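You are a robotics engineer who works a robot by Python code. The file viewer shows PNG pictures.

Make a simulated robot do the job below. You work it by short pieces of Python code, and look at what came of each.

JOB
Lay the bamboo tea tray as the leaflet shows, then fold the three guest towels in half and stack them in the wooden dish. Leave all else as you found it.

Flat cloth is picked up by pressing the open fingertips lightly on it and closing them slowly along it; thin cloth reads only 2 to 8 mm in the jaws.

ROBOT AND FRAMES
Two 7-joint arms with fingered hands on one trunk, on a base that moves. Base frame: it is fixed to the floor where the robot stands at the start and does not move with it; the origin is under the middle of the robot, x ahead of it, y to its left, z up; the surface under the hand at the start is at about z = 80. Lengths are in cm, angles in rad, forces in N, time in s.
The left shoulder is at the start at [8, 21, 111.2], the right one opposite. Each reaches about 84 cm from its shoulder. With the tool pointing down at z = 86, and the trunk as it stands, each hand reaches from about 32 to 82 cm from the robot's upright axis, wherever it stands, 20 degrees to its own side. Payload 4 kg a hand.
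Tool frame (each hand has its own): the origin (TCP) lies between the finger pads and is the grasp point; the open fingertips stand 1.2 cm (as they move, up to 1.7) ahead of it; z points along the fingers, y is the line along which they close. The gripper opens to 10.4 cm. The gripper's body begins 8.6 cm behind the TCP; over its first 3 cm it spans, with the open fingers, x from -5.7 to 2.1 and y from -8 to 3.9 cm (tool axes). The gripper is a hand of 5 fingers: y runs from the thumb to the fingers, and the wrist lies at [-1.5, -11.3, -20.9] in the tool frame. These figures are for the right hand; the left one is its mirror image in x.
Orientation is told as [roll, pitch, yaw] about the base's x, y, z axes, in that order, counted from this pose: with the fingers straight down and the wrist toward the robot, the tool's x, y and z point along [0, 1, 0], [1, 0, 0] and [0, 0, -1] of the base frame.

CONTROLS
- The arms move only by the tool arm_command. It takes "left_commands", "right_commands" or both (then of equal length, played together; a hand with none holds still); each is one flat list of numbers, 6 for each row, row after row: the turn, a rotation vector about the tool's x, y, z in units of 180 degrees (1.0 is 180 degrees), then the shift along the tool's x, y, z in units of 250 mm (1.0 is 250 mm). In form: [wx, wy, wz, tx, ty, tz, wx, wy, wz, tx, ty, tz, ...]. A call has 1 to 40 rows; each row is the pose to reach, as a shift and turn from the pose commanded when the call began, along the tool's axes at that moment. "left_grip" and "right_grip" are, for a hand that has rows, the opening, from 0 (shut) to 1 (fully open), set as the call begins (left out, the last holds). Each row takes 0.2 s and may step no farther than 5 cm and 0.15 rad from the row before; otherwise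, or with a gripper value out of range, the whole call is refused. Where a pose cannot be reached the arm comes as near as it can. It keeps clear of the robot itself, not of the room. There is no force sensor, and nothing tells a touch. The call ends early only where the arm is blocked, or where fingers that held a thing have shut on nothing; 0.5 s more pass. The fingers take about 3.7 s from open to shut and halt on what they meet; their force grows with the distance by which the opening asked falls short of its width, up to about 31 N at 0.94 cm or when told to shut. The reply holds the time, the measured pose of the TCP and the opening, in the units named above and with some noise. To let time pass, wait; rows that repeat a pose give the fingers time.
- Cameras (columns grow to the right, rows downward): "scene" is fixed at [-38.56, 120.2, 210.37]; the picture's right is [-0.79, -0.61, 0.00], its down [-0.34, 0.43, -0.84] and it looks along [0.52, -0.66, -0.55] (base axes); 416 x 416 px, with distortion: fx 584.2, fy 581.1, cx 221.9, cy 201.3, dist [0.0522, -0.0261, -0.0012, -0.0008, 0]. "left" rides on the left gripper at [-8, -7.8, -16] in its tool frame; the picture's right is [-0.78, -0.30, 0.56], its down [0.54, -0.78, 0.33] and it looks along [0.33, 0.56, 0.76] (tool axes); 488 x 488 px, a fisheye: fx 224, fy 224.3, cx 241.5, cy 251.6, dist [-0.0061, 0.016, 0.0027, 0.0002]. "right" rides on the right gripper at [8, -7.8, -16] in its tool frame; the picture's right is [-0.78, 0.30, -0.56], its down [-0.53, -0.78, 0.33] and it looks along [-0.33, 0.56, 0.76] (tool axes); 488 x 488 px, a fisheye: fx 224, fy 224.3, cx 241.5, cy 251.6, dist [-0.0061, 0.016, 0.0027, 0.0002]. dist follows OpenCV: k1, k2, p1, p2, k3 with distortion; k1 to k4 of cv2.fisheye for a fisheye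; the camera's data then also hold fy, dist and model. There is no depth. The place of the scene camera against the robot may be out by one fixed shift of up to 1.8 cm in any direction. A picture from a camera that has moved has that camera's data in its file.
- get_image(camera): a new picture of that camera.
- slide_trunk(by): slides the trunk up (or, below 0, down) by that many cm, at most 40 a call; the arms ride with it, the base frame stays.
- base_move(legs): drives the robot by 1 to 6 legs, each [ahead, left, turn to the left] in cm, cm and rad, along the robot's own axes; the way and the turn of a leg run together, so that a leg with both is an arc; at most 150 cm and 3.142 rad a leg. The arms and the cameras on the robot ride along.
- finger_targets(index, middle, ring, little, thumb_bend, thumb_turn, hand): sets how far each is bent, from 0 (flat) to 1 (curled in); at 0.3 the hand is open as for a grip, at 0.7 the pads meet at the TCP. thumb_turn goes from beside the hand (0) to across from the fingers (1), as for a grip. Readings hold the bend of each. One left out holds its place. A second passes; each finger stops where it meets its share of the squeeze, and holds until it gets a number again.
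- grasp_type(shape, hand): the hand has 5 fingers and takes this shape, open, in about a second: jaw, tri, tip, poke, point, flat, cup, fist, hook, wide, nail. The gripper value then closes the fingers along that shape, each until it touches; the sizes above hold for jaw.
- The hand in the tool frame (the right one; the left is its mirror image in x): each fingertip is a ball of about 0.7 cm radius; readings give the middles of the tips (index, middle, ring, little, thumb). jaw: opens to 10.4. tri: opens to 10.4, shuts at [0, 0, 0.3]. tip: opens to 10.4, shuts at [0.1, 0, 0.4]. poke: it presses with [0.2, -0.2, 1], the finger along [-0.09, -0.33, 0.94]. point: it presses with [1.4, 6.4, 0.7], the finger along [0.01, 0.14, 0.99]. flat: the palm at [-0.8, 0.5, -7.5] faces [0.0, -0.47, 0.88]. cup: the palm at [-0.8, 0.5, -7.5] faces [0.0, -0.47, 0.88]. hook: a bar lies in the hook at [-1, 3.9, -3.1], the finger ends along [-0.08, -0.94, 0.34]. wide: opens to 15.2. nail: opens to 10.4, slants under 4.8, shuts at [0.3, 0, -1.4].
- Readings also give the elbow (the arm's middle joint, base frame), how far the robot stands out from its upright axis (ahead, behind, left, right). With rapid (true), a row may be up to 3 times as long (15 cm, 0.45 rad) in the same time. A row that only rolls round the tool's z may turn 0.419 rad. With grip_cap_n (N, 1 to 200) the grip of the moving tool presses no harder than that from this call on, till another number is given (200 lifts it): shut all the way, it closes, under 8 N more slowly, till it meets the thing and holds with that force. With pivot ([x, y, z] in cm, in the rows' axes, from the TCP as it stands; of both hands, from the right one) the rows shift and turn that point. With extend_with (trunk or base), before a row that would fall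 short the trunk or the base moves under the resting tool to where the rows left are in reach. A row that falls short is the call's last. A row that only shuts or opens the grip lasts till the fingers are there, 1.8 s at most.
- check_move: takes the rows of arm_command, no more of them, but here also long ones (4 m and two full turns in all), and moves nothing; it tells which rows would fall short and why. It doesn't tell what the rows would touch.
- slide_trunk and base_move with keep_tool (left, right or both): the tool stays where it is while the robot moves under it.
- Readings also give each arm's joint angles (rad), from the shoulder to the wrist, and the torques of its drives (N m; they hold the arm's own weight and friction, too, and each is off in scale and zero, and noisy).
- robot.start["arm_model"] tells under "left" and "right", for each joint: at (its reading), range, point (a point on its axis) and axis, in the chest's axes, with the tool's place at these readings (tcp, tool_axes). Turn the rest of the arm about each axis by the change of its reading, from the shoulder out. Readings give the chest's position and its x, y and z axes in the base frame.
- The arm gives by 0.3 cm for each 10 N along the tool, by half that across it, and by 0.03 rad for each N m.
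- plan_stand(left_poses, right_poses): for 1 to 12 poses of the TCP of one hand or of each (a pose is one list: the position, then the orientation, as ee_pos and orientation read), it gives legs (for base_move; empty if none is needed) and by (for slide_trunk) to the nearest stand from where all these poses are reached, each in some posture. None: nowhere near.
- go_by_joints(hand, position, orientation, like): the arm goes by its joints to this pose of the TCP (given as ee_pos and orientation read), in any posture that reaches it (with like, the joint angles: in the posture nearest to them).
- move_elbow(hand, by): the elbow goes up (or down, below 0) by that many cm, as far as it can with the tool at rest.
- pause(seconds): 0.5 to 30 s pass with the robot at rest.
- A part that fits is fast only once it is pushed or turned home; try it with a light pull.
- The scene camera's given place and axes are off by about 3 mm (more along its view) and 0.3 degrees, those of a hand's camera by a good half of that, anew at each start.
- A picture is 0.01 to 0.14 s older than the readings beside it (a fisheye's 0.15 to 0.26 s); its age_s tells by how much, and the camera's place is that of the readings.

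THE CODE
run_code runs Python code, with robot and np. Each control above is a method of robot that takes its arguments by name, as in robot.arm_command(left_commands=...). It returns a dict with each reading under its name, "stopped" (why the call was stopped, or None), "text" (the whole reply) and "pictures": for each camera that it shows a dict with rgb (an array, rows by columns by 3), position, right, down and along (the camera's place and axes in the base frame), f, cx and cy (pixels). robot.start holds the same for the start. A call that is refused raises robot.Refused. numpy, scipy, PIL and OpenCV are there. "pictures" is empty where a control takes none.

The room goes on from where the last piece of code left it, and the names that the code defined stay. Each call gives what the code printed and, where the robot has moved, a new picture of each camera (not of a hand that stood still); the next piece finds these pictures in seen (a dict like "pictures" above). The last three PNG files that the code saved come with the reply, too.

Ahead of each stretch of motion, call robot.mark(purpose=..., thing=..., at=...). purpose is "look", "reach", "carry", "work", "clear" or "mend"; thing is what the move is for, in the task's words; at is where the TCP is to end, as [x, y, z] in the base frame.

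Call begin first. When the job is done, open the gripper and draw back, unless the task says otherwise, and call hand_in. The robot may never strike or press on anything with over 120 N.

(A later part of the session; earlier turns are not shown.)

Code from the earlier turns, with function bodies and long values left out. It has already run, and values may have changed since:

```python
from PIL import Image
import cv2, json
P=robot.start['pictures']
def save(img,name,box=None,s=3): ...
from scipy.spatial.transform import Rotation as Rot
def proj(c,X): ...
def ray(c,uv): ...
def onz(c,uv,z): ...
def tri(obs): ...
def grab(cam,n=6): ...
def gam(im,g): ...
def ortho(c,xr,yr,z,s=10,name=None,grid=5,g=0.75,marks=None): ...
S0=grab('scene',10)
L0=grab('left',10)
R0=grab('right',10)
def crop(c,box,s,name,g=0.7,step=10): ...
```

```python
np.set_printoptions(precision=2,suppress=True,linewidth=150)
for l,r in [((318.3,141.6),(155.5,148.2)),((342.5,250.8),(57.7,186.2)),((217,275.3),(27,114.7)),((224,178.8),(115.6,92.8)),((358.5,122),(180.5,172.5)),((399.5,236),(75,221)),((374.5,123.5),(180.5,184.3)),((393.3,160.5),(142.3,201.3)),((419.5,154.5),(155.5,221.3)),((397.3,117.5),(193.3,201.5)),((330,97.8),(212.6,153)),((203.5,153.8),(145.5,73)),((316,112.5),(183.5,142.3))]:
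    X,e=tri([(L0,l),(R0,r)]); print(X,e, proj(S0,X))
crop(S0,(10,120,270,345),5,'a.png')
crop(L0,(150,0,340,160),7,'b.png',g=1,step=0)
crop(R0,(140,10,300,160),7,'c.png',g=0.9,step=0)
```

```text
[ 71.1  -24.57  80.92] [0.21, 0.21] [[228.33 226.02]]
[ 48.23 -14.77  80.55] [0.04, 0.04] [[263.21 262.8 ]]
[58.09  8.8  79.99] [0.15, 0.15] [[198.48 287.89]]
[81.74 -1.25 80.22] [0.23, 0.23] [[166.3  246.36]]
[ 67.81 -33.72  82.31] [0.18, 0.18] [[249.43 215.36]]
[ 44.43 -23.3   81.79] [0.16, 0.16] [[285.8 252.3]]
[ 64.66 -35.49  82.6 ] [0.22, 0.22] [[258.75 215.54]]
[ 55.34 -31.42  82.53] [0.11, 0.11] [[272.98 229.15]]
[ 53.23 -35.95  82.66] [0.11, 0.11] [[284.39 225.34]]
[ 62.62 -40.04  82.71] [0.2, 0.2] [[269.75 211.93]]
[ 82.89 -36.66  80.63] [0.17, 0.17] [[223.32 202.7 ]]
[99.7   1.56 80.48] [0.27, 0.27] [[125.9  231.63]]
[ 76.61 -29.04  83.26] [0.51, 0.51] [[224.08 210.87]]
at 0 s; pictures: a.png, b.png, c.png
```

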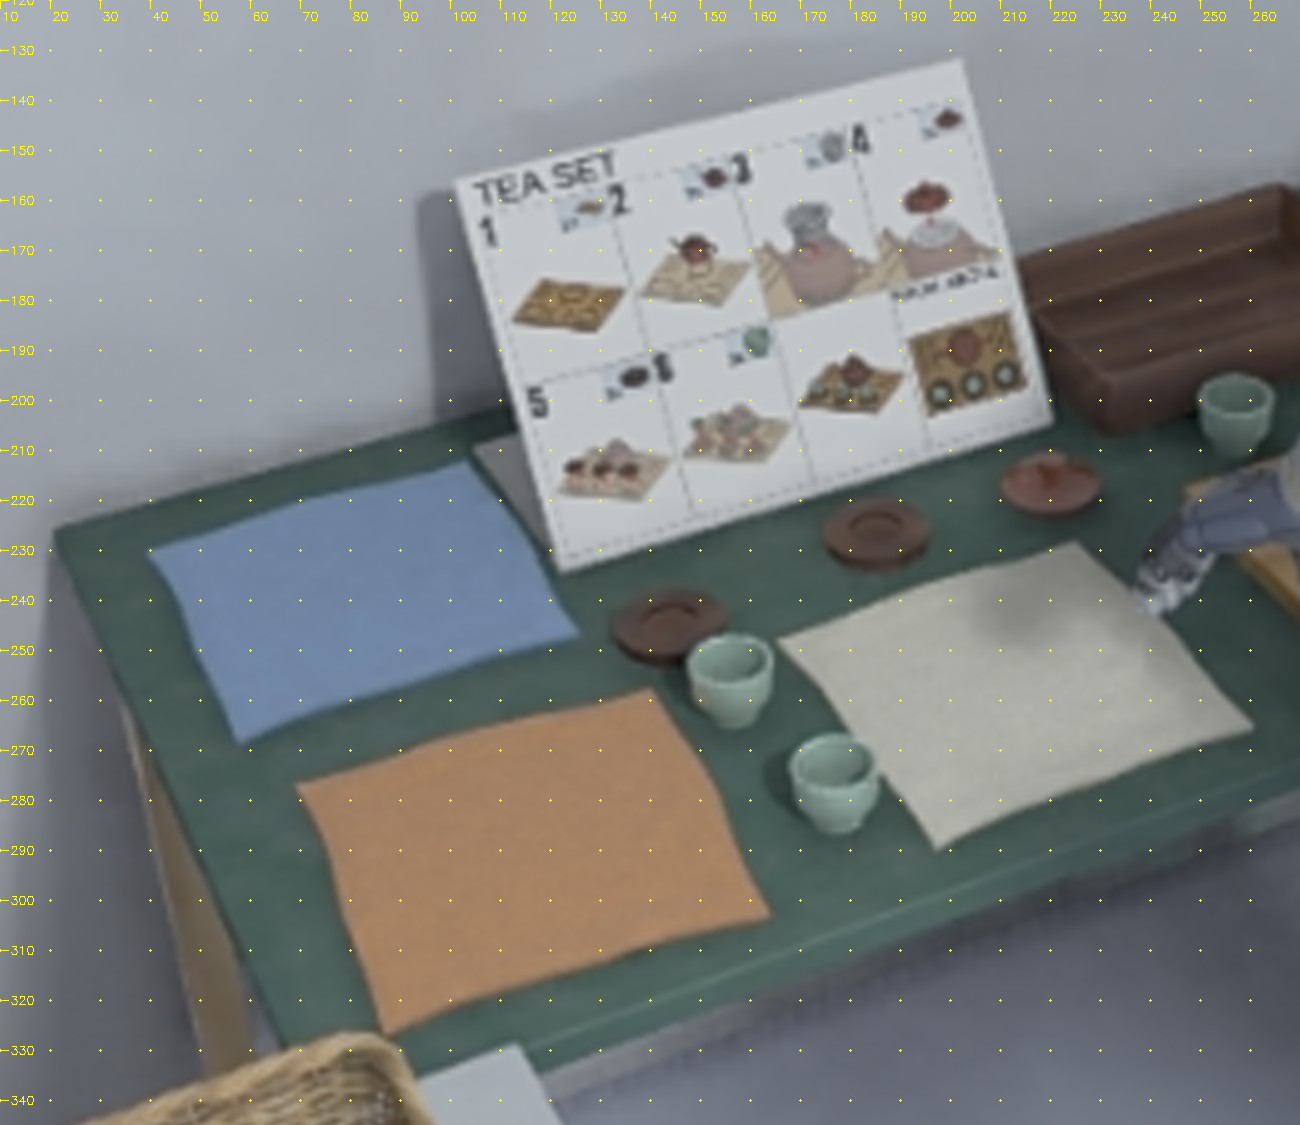

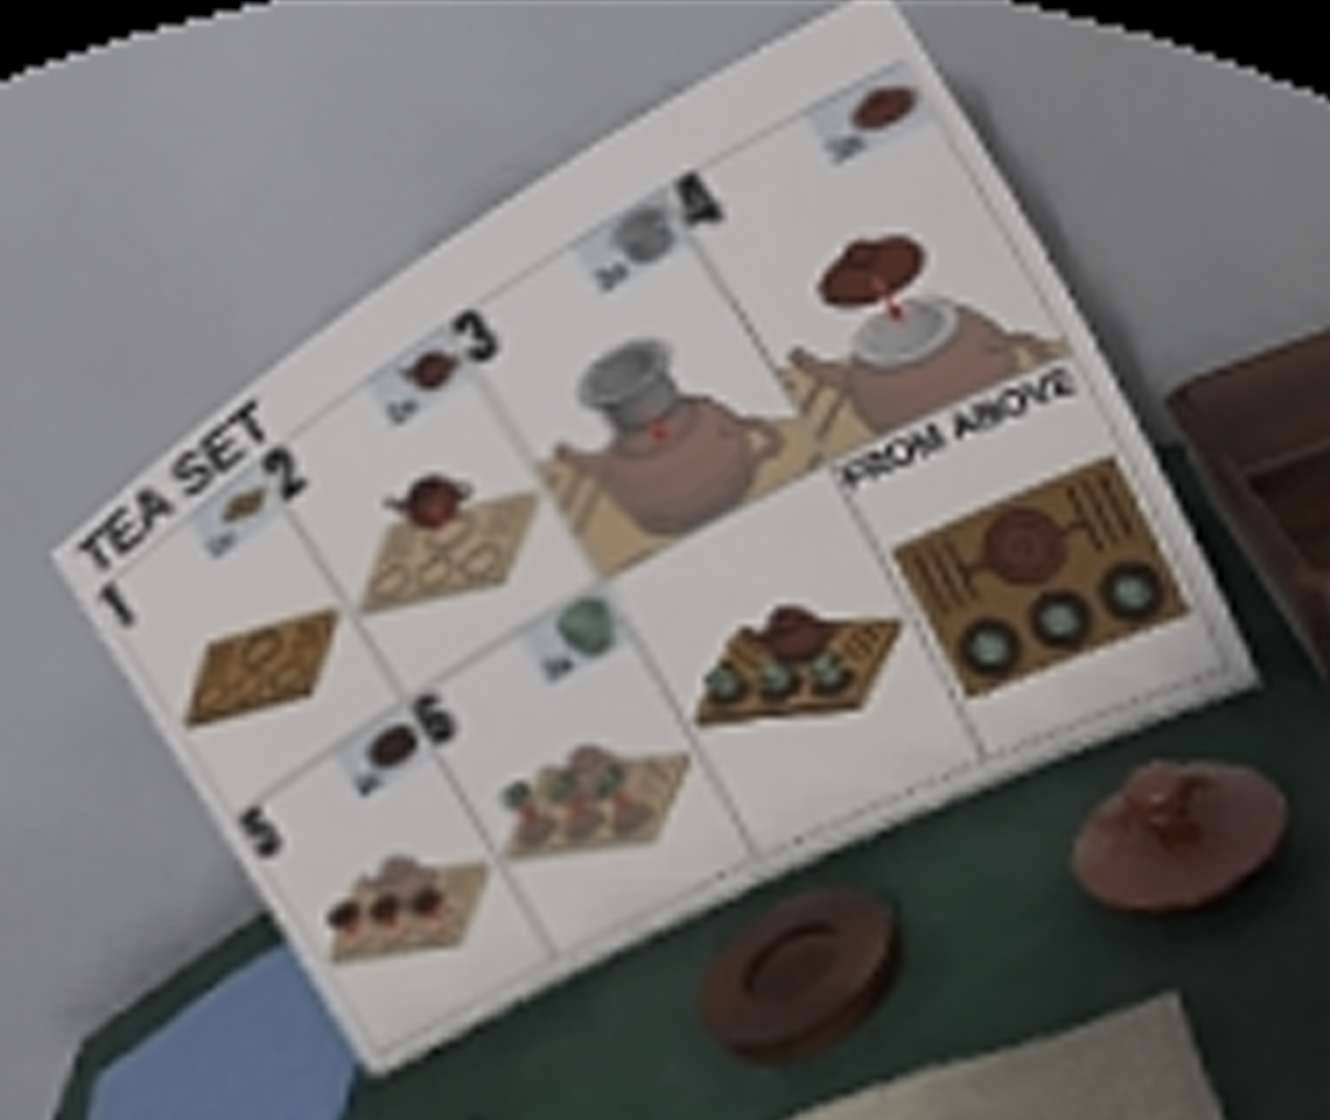

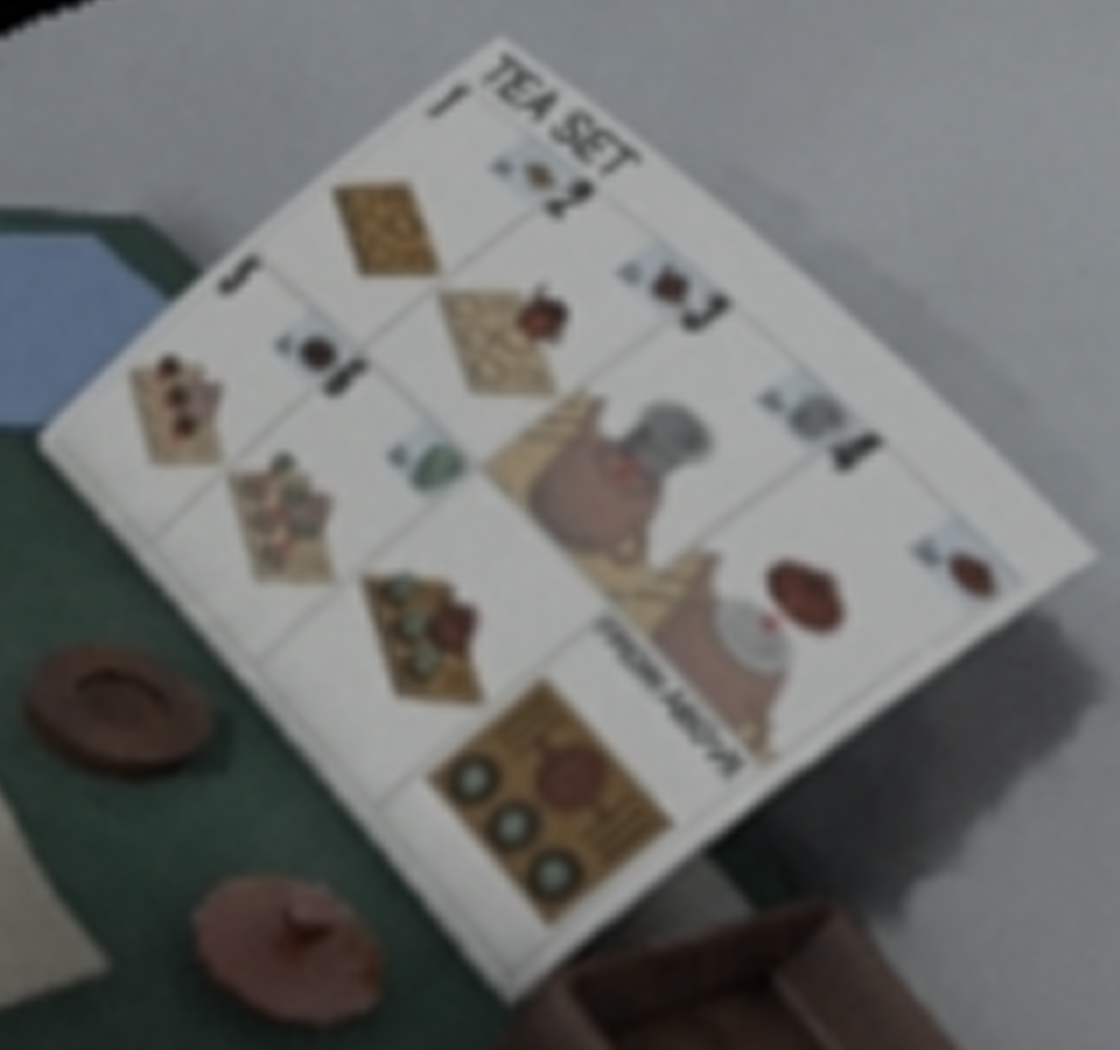

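```python
from scipy.optimize import least_squares
def adj(c,p):  # p: shift in cam axes(3), rotvec in cam axes(3)
    c=dict(c); M=np.array([c['right'],c['down'],c['along']]).T
    c['position']=c['position']+M@p[:3]
    M2=M@Rot.from_rotvec(p[3:6]).as_matrix()
    c['right'],c['down'],c['along']=M2.T
    return c
pts=[ # L,R,S, group
((318.3,141.6),(155.5,148.2),(225,228.2),0),((342.5,250.8),(57.7,186.2),(260.7,265.5),0),((217,275.3),(27,114.7),(197.3,290),0),((224,178.8),(115.6,92.8),(165.5,247.7),0),
((358.5,122),(180.5,172.5),(246.8,218),1),((399.5,236),(75,221),(284,254.3),1),((374.5,123.5),(180.5,184.3),None,1),((393.3,160.5),(142.3,201.3),None,1),((419.5,154.5),(155.5,221.3),None,1),((397.3,117.5),(193.3,201.5),None,1),
((330,97.8),(212.8,153.3),(220.7,204.5),2),((203.3,153.8),(145.3,72.8),(122,234.5),2),((157.3,79),(211.5,15),(100.7,155.6),3),
(None,(247.3,274.5),(310,201.3),1),(None,(217.3,303.7),(325,213.3),1),(None,(254,282.5),(314.7,199.2),1),(None,(224.7,313.3),(330,211.7),1),(None,(232.7,322.5),(335.3,209.7),1),(None,(297,89.3),(202.3,131.5),3),
((195.5,173.8),None,(125.7,247),0)]
X0=np.array([tri([(c,u) for c,u in zip((L0,R0,S0),p[:3]) if u])[0] for p in pts])
def res(v):
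    cs=[adj(L0,v[0:6]),adj(R0,v[6:12]),adj(S0,v[12:18])]; X=v[22:].reshape(-1,3); r=[]
    for p,x in zip(pts,X):
        for c,u in zip(cs,p[:3]):
            if u: r+=list((proj(c,x)[0]-u)/0.5)
        r.append((x[2]-v[18+p[3]])/0.08)
    r+=list(v[0:3]/0.15)+list(v[3:6]/0.003)+list(v[6:9]/0.15)+list(v[9:12]/0.003)+list(v[12:15]/0.9)+list(v[15:18]/0.005)
    return np.array(r)
o=least_squares(res,np.r_[np.zeros(18),80,82,80,105,X0.ravel()],loss='soft_l1')
v=o.x; print(v[:18].reshape(3,6)*[1,1,1,57.3,57.3,57.3],v[18:22],np.std(o.fun)); print(v[22:].reshape(-1,3))
CAL={'left':v[0:6].copy(),'right':v[6:12].copy(),'scene':v[12:18].copy()}
Sa,La,Ra=adj(S0,CAL['scene']),adj(L0,CAL['left']),adj(R0,CAL['right'])
print('table far L, far R',onz(Sa,[(20.5,225.7),(299.7,149.5),(68,329)],80.1)); print('near R',onz(Ra,[(234.5,441),(50,222),(155,376),(305,336)],80.1)); print(onz(La,[(280,287),(480,252)],80.1))
```

```text
[[ 0.03  0.08  0.37 -0.14 -0.03  0.08]
 [ 0.15 -0.01 -0.13  0.04  0.01  0.05]
 [ 0.4  -0.63  0.42 -0.03  0.02  0.08]] [ 80.15  81.82  79.92 106.37] 0.5180431707195353
[[ 71.85 -24.43  80.16]
 [ 48.42 -14.51  80.15]
 [ 58.     8.8   80.12]
 [ 81.67  -1.2   80.19]
 [ 68.28 -33.65  81.78]
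 [ 44.53 -23.07  81.76]
 [ 65.3  -35.52  81.83]
 [ 55.76 -31.36  81.83]
 [ 53.68 -36.    81.84]
 [ 63.3  -40.2   81.84]
 [ 83.73 -36.77  79.92]
 [100.56   2.1   79.93]
 [114.45  -3.97 106.37]
 [ 55.16 -58.64  81.82]
 [ 45.77 -54.5   81.83]
 [ 54.36 -60.92  81.83]
 [ 44.75 -56.72  81.82]
 [ 43.79 -59.1   81.83]
 [ 97.68 -42.79 106.37]
 [ 93.63   6.85  80.14]]
table far L, far R [[134.96  22.01  80.1 ]
 [ 83.26 -97.02  80.1 ]
 [ 77.7   46.62  80.1 ]]
near R [[ 19.88 -69.89  80.1 ]
 [ 41.83 -18.68  80.1 ]
 [ 28.25 -49.22  80.1 ]
 [ 49.66 -82.36  80.1 ]]
[[ 48.81  -2.57  80.1 ]
 [ 35.54 -32.84  80.1 ]]
at 0 s; pictures: none, as the robot has not moved
```

```python
TH=np.radians(-23.3); ZT=80.05
RT=Rot.from_euler('z',TH).as_matrix()
def W(p): return np.asarray(p,float)@RT.T      # table frame -> base frame
def T(p): return np.asarray(p,float)@RT        # base -> table frame
def ct(c):
    c=dict(c)
    for k in ['position','right','down','along']: c[k]=T(c[k])
    return c
St,Lt,Rt=ct(Sa),ct(La),ct(Ra)
ortho(St,(35,120),(-70,85),ZT,9,'a.png');ortho(Rt,(35,120),(-70,85),ZT,9,'b.png')
crop(S0,(0,0,416,416),2.5,'c.png',step=20)
```

```text
at 0 s; pictures: a.png, b.png, c.png
```

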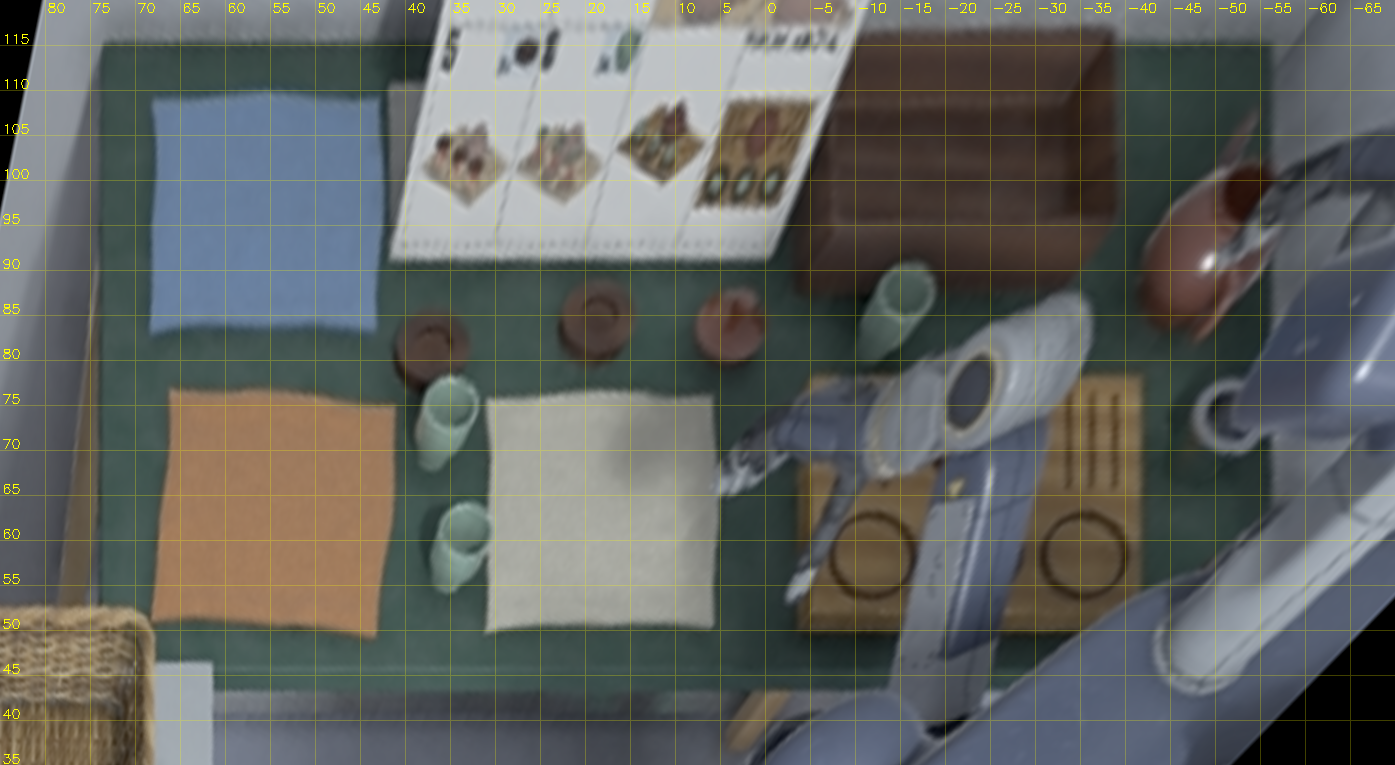

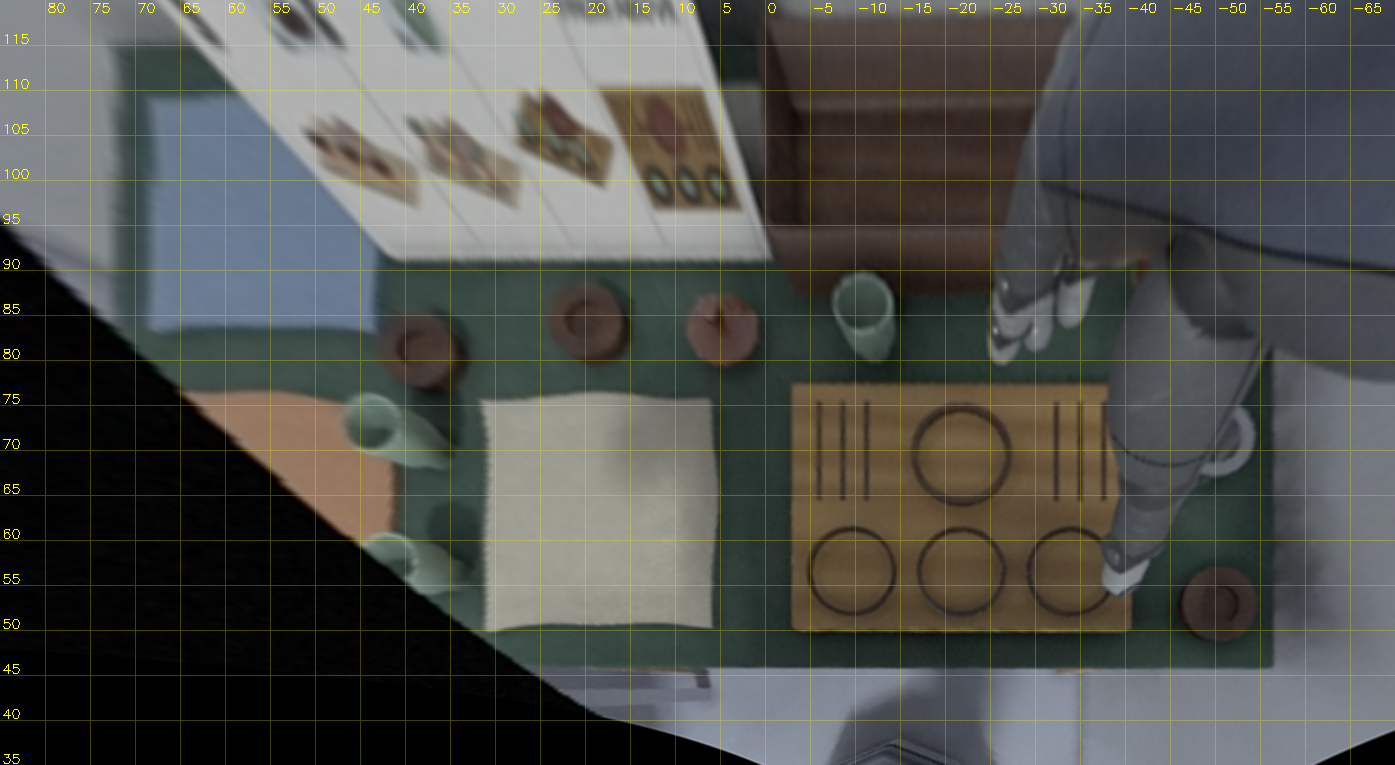

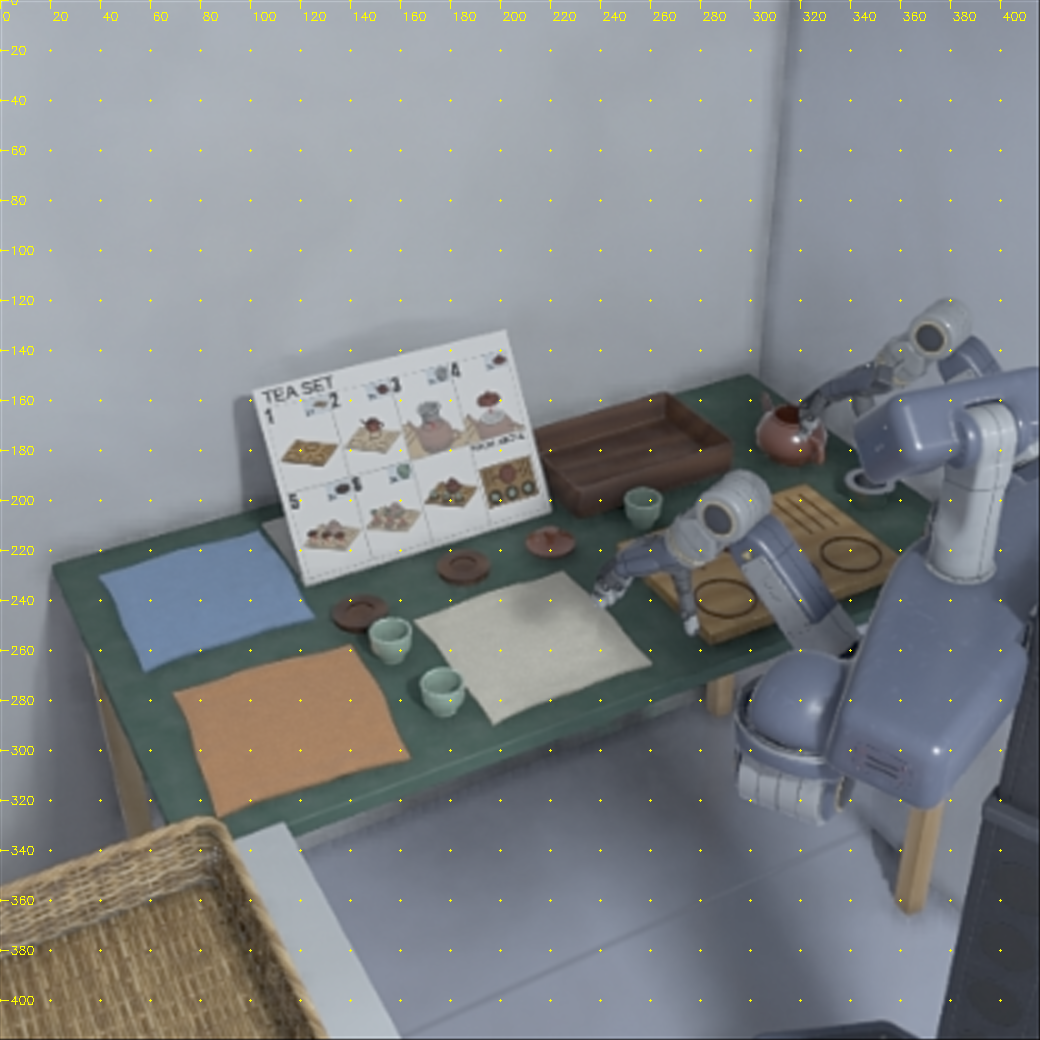

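```python
crop(L0,(0,100,300,488),3,'a.png',step=20)
crop(R0,(0,150,488,488),2.8,'b.png',step=20)
print('floor/wall right',onz(St,[(348,335),(371,384)],0))
print('leg',onz(St,[(364,364),(288,285)],0))
for z in (80,100,120,140): print(z,onz(St,[(114,329.5),(160,415),(90,326)],z))
for a in (116,118,120,122):
    d=ray(St,[(304,150),(315,0)]); print(a,St['position']+d*((a-St['position'][0])/d[:,0])[:,None])
print(St['position'])
```

```text
floor/wall right [[ 66.14 -57.27   0.  ]
 [ 38.07 -47.25   0.  ]]
leg [[ 48.38 -52.08   0.  ]
 [110.57 -52.46   0.  ]]
80 [[45.99 61.4  80.  ]
 [11.06 61.47 80.  ]
 [50.99 67.31 80.  ]]
100 [[ 26.32  66.46 100.  ]
 [ -3.27  66.51 100.  ]
 [ 30.55  71.46 100.  ]]
120 [[  6.65  71.52 120.  ]
 [-17.6   71.56 120.  ]
 [ 10.11  75.62 120.  ]]
140 [[-13.03  76.58 140.  ]
 [-31.92  76.61 140.  ]
 [-10.33  79.77 140.  ]]
116 [[116.   -59.64  78.39]
 [116.   -58.47 148.36]]
118 [[118.   -61.19  77.06]
 [118.   -60.01 147.73]]
120 [[120.   -62.75  75.73]
 [120.   -61.55 147.1 ]]
122 [[122.   -64.3   74.4 ]
 [122.   -63.09 146.47]]
[-82.54  94.45 210.67]
at 0 s; pictures: a.png, b.png
```

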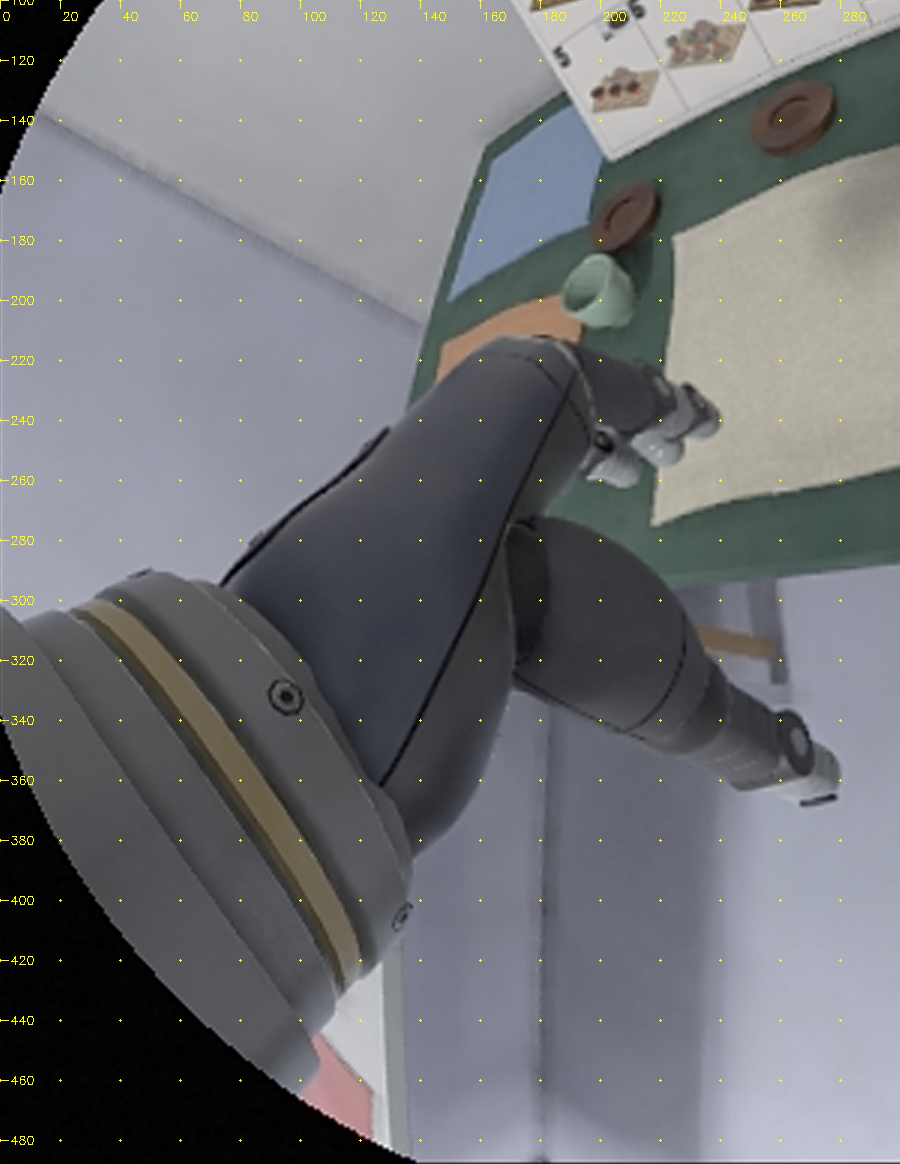

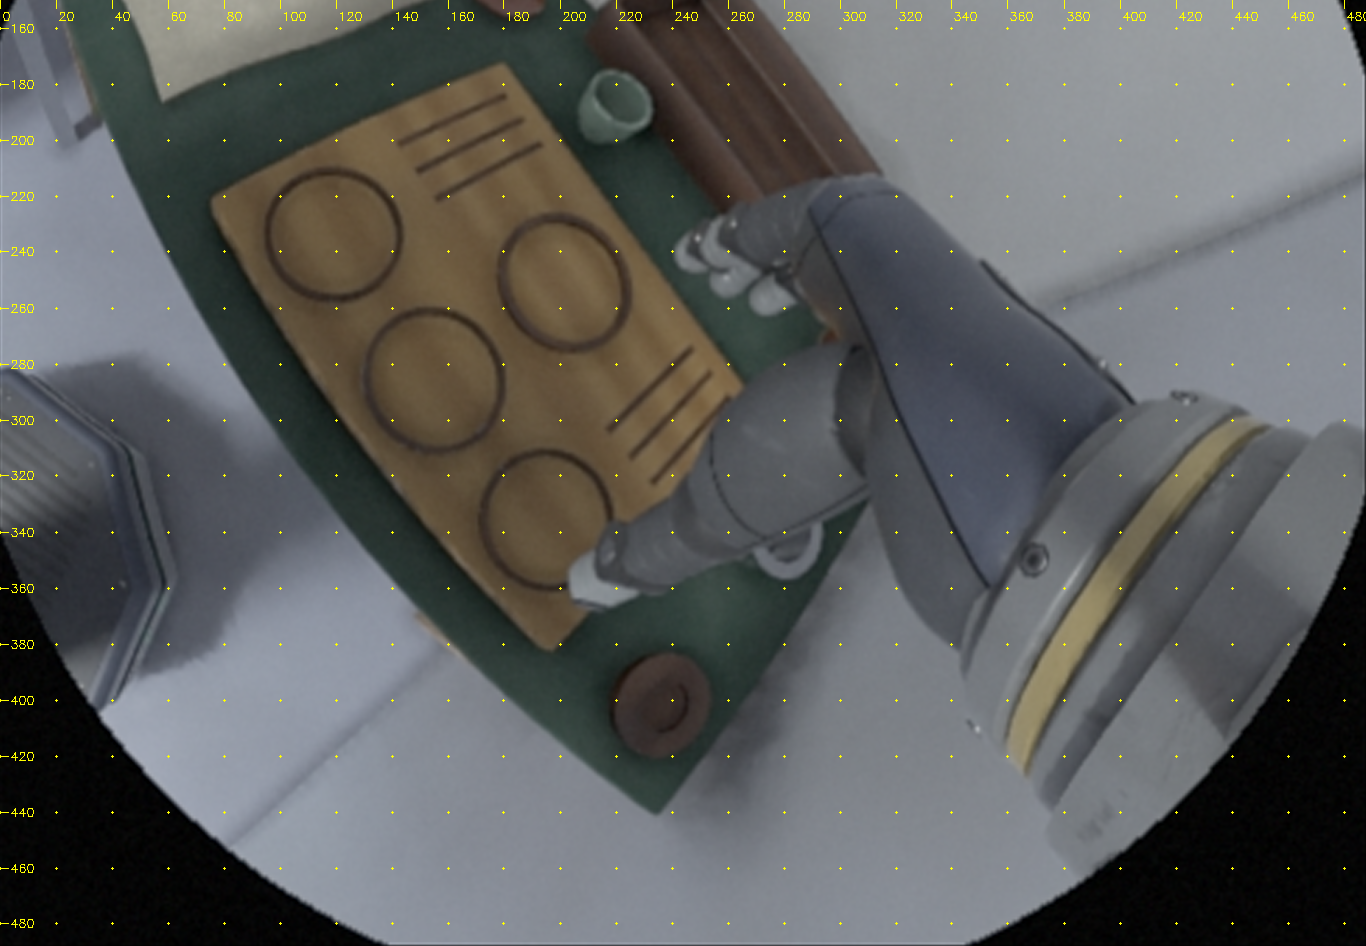

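```python
print('right wall floor',onz(Rt,[(155,385),(85,450),(120,417)],0))
print('back wall floor',onz(Lt,[(20,141),(135,207)],0))
print('floor seam',onz(Lt,[(183,350),(180,480)],0))
print('cab',onz(Lt,[(134,415),(137,484)],0)); 
for z in (0,40,80,100): print(z,onz(Lt,[(128,420),(131,480),(134,415),(137,484)],z))
print(onz(Lt,[(257,319)],0))
d=ray(Rt,[(380,256),(480,215)]); 
for a in (116,118,120): print(Rt['position']+d*((a-Rt['position'][0])/d[:,0])[:,None])
print(T(robot.start['right_elbow']),T(robot.start['right_ee_pos']),T(robot.start['left_ee_pos']))
for z in (10,20,30): print(z,onz(Lt,[(353,372),(381,355),(427,370),(441,393),(315,425),(331,385)],z))
```

```text
right wall floor [[ 44.98 -59.48   0.  ]
 [ -8.36 -59.61   0.  ]
 [ 18.88 -59.13  -0.  ]]
back wall floor [[-235.67 -438.06    0.  ]
 [ 198.04  265.61   -0.  ]]
floor seam [[ 25.31 129.77   0.  ]
 [-87.72 131.     0.  ]]
cab [[ -50.55  198.12    0.  ]
 [-133.78  197.59   -0.  ]]
0 [[ -60.97  210.42    0.  ]
 [-136.15  209.65    0.  ]
 [ -50.55  198.12    0.  ]
 [-133.78  197.59   -0.  ]]
40 [[-26.5  137.12  40.  ]
 [-75.28 136.62  40.  ]
 [-19.74 129.14  40.  ]
 [-73.75 128.8   40.  ]]
80 [[  7.97  63.82  80.  ]
 [-14.41  63.59  80.  ]
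 [ 11.07  60.16  80.  ]
 [-13.71  60.    80.  ]]
100 [[ 25.21  27.17 100.  ]
 [ 16.02  27.07 100.  ]
 [ 26.48  25.67 100.  ]
 [ 16.31  25.6  100.  ]]
[[48.66 67.98  0.  ]]
[[116.   -59.38  94.73]
 [116.   -59.76 132.84]]
[[118.   -60.39  94.02]
 [118.   -60.78 133.18]]
[[120.   -61.4   93.3 ]
 [120.   -61.8  133.51]]
[ 25.83 -43.53 104.  ] [ 54.09 -27.22 104.42] [41.11 11.96 98.22]
10 [[ 20.47  13.02  10.  ]
 [ 27.1    0.57  10.  ]
 [ 18.27 -19.61  10.  ]
 [  7.57 -25.93  10.  ]
 [ -5.74  29.43  10.  ]
 [ 14.62  22.9   10.  ]]
20 [[ 22.08  11.93  20.  ]
 [ 28.08   0.68  20.  ]
 [ 20.09 -17.56  20.  ]
 [ 10.42 -23.28  20.  ]
 [ -1.6   26.76  20.  ]
 [ 16.8   20.86  20.  ]]
30 [[ 23.69  10.84  30.  ]
 [ 29.05   0.78  30.  ]
 [ 21.91 -15.52  30.  ]
 [ 13.27 -20.62  30.  ]
 [  2.53  24.09  30.  ]
 [ 18.97  18.81  30.  ]]
at 0 s; pictures: none, as the robot has not moved
```

```python
def circ(a,b,z,r,n=72):
    t=np.linspace(0,2*np.pi,n); return np.c_[a+r*np.cos(t),b+r*np.sin(t),np.full(n,z)]
def view(c,ctr,half,name=None,curves=(),px=600,g=0.7,up=(0,0,1)):
    """pinhole re-view of camera c looking at ctr; half = half width in cm at that distance"""
    ctr=np.asarray(ctr,float); d=ctr-c['position']; D=np.linalg.norm(d); z=d/D
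    x=np.cross(z,up); x/=np.linalg.norm(x); y=np.cross(z,x); f=px/2/half*D
    U,V=np.meshgrid(np.arange(px)-px/2,np.arange(px)-px/2)
    P=c['position']+100*(z+U.ravel()[:,None]/f*x+V.ravel()[:,None]/f*y)
    uv=proj(c,P).reshape(px,px,2).astype(np.float32)
    im=np.ascontiguousarray(np.clip(cv2.remap(gam(c['rgb'],g).astype(np.float32),uv[...,0],uv[...,1],cv2.INTER_CUBIC),0,255).astype(np.uint8))
    vc=dict(position=c['position'],right=x,down=y,along=z,f=f,fy=f,cx=px/2,cy=px/2,dist=np.zeros(5),model='radial',rgb=im.copy())
    for cu in curves:
        q=proj(vc,cu)
        for p in q: cv2.circle(im,(int(round(p[0]*16)),int(round(p[1]*16))),16,(255,255,0),-1,cv2.LINE_AA,4)
    if name: Image.fromarray(im).save(name)
    return im,vc
def sheet(ims,name,cols=3):
    ims=[i[0] if isinstance(i,tuple) else i for i in ims]
    while len(ims)%cols: ims.append(np.zeros_like(ims[0]))
    Image.fromarray(np.vstack([np.hstack(ims[i:i+cols]) for i in range(0,len(ims),cols)])).save(name)
from scipy.ndimage import map_coordinates, gaussian_filter
def fitcirc(cams,a,b,z,r,mode='edge',free=(1,1,1,1),arc=None,w=0.12,rng=0.6,n=60):
    """fit a horizontal circle to edges (or dark line) in several cameras"""
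    t=np.linspace(0,2*np.pi,n,endpoint=False); p=np.array([a,b,z,r],float)
    for it in range(4):
        obs=[]
        for ci,c in enumerate(cams):
            im=gam(c['rgb'],0.7); off=np.linspace(-rng,rng,41)/(1 if it<2 else 1.6)
            for ti in t:
                if arc is not None and arc[ci] is not None and not ((np.degrees(ti)-arc[ci][0])%360<=(arc[ci][1]-arc[ci][0])): continue
                P=np.c_[p[0]+(p[3]+off)*np.cos(ti),p[1]+(p[3]+off)*np.sin(ti),np.full(41,p[2])]; uv=proj(c,P)
                if uv.min()<2 or uv.max()>im.shape[0]-3: continue
                pr=np.stack([map_coordinates(im[...,k],[uv[:,1],uv[:,0]],order=1) for k in range(3)],-1)
                pr=gaussian_filter(pr,(1.5,0))
                s=np.linalg.norm(np.gradient(pr,axis=0),axis=1) if mode=='edge' else (-pr.sum(1) if mode=='dark' else pr.sum(1))
                k=np.argmax(s)
                if 0<k<40: obs.append((ci,ray(c,uv[k])[0]))
        Dd=np.array([o[1] for o in obs]); Pp=np.array([cams[o[0]]['position'] for o in obs]); fr=np.array(free,bool)
        def f(x):
            q=p.copy(); q[fr]=x; X=Pp+Dd*((q[2]-Pp[:,2])/Dd[:,2])[:,None]
            return np.hypot(X[:,0]-q[0],X[:,1]-q[1])-q[3]
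        o=least_squares(f,p[fr],loss='cauchy',f_scale=0.06); p[fr]=o.x
    return p,round(float(np.median(np.abs(o.fun))),3),len(obs)
print('ringL',fitcirc([Lt,Rt,St],56,-9.5,82,4.5,'dark'))
print('ringM',fitcirc([Rt],56,-21.3,82,4.5,'dark',free=(1,1,0,1)))
print('ringR',fitcirc([Rt,St],56,-33.2,82,4.5,'dark'))
print('ringP',fitcirc([Rt,Lt],68.2,-21.3,82,5.1,'dark'))
ims=[]
for ctr,h in [((81.5,5,81),6),((83.3,19.5,81),6),((80.5,-12.3,82.5),6)]:
    for c in (Lt,Rt,St): ims.append(view(c,ctr,h,px=440))
sheet(ims,'a.png')
sheet([view(St,(87,-47,84),11),view(St,(69,-49,82),8),view(Rt,(69,-49,82),8),view(Rt,(52,-50,81),6)],'b.png',2)
r=robot.get_image(camera='scene'); print(r['text'])
print([robot.get_image(camera='scene').get('right_ee_pos') for i in range(4)])
```

```text
ringL (array([ 55.94, -10.23,  81.94,   4.46]), 0.073, 170)
ringM (array([ 55.92, -21.85,  82.  ,   4.46]), 0.026, 60)
ringR (array([ 55.83, -33.27,  82.28,   4.42]), 0.076, 112)
ringP (array([ 68.09, -21.85,  81.94,   5.  ]), 0.063, 116)
taken
[None, None, None, None]
at 0 s; pictures: a.png, b.png
```

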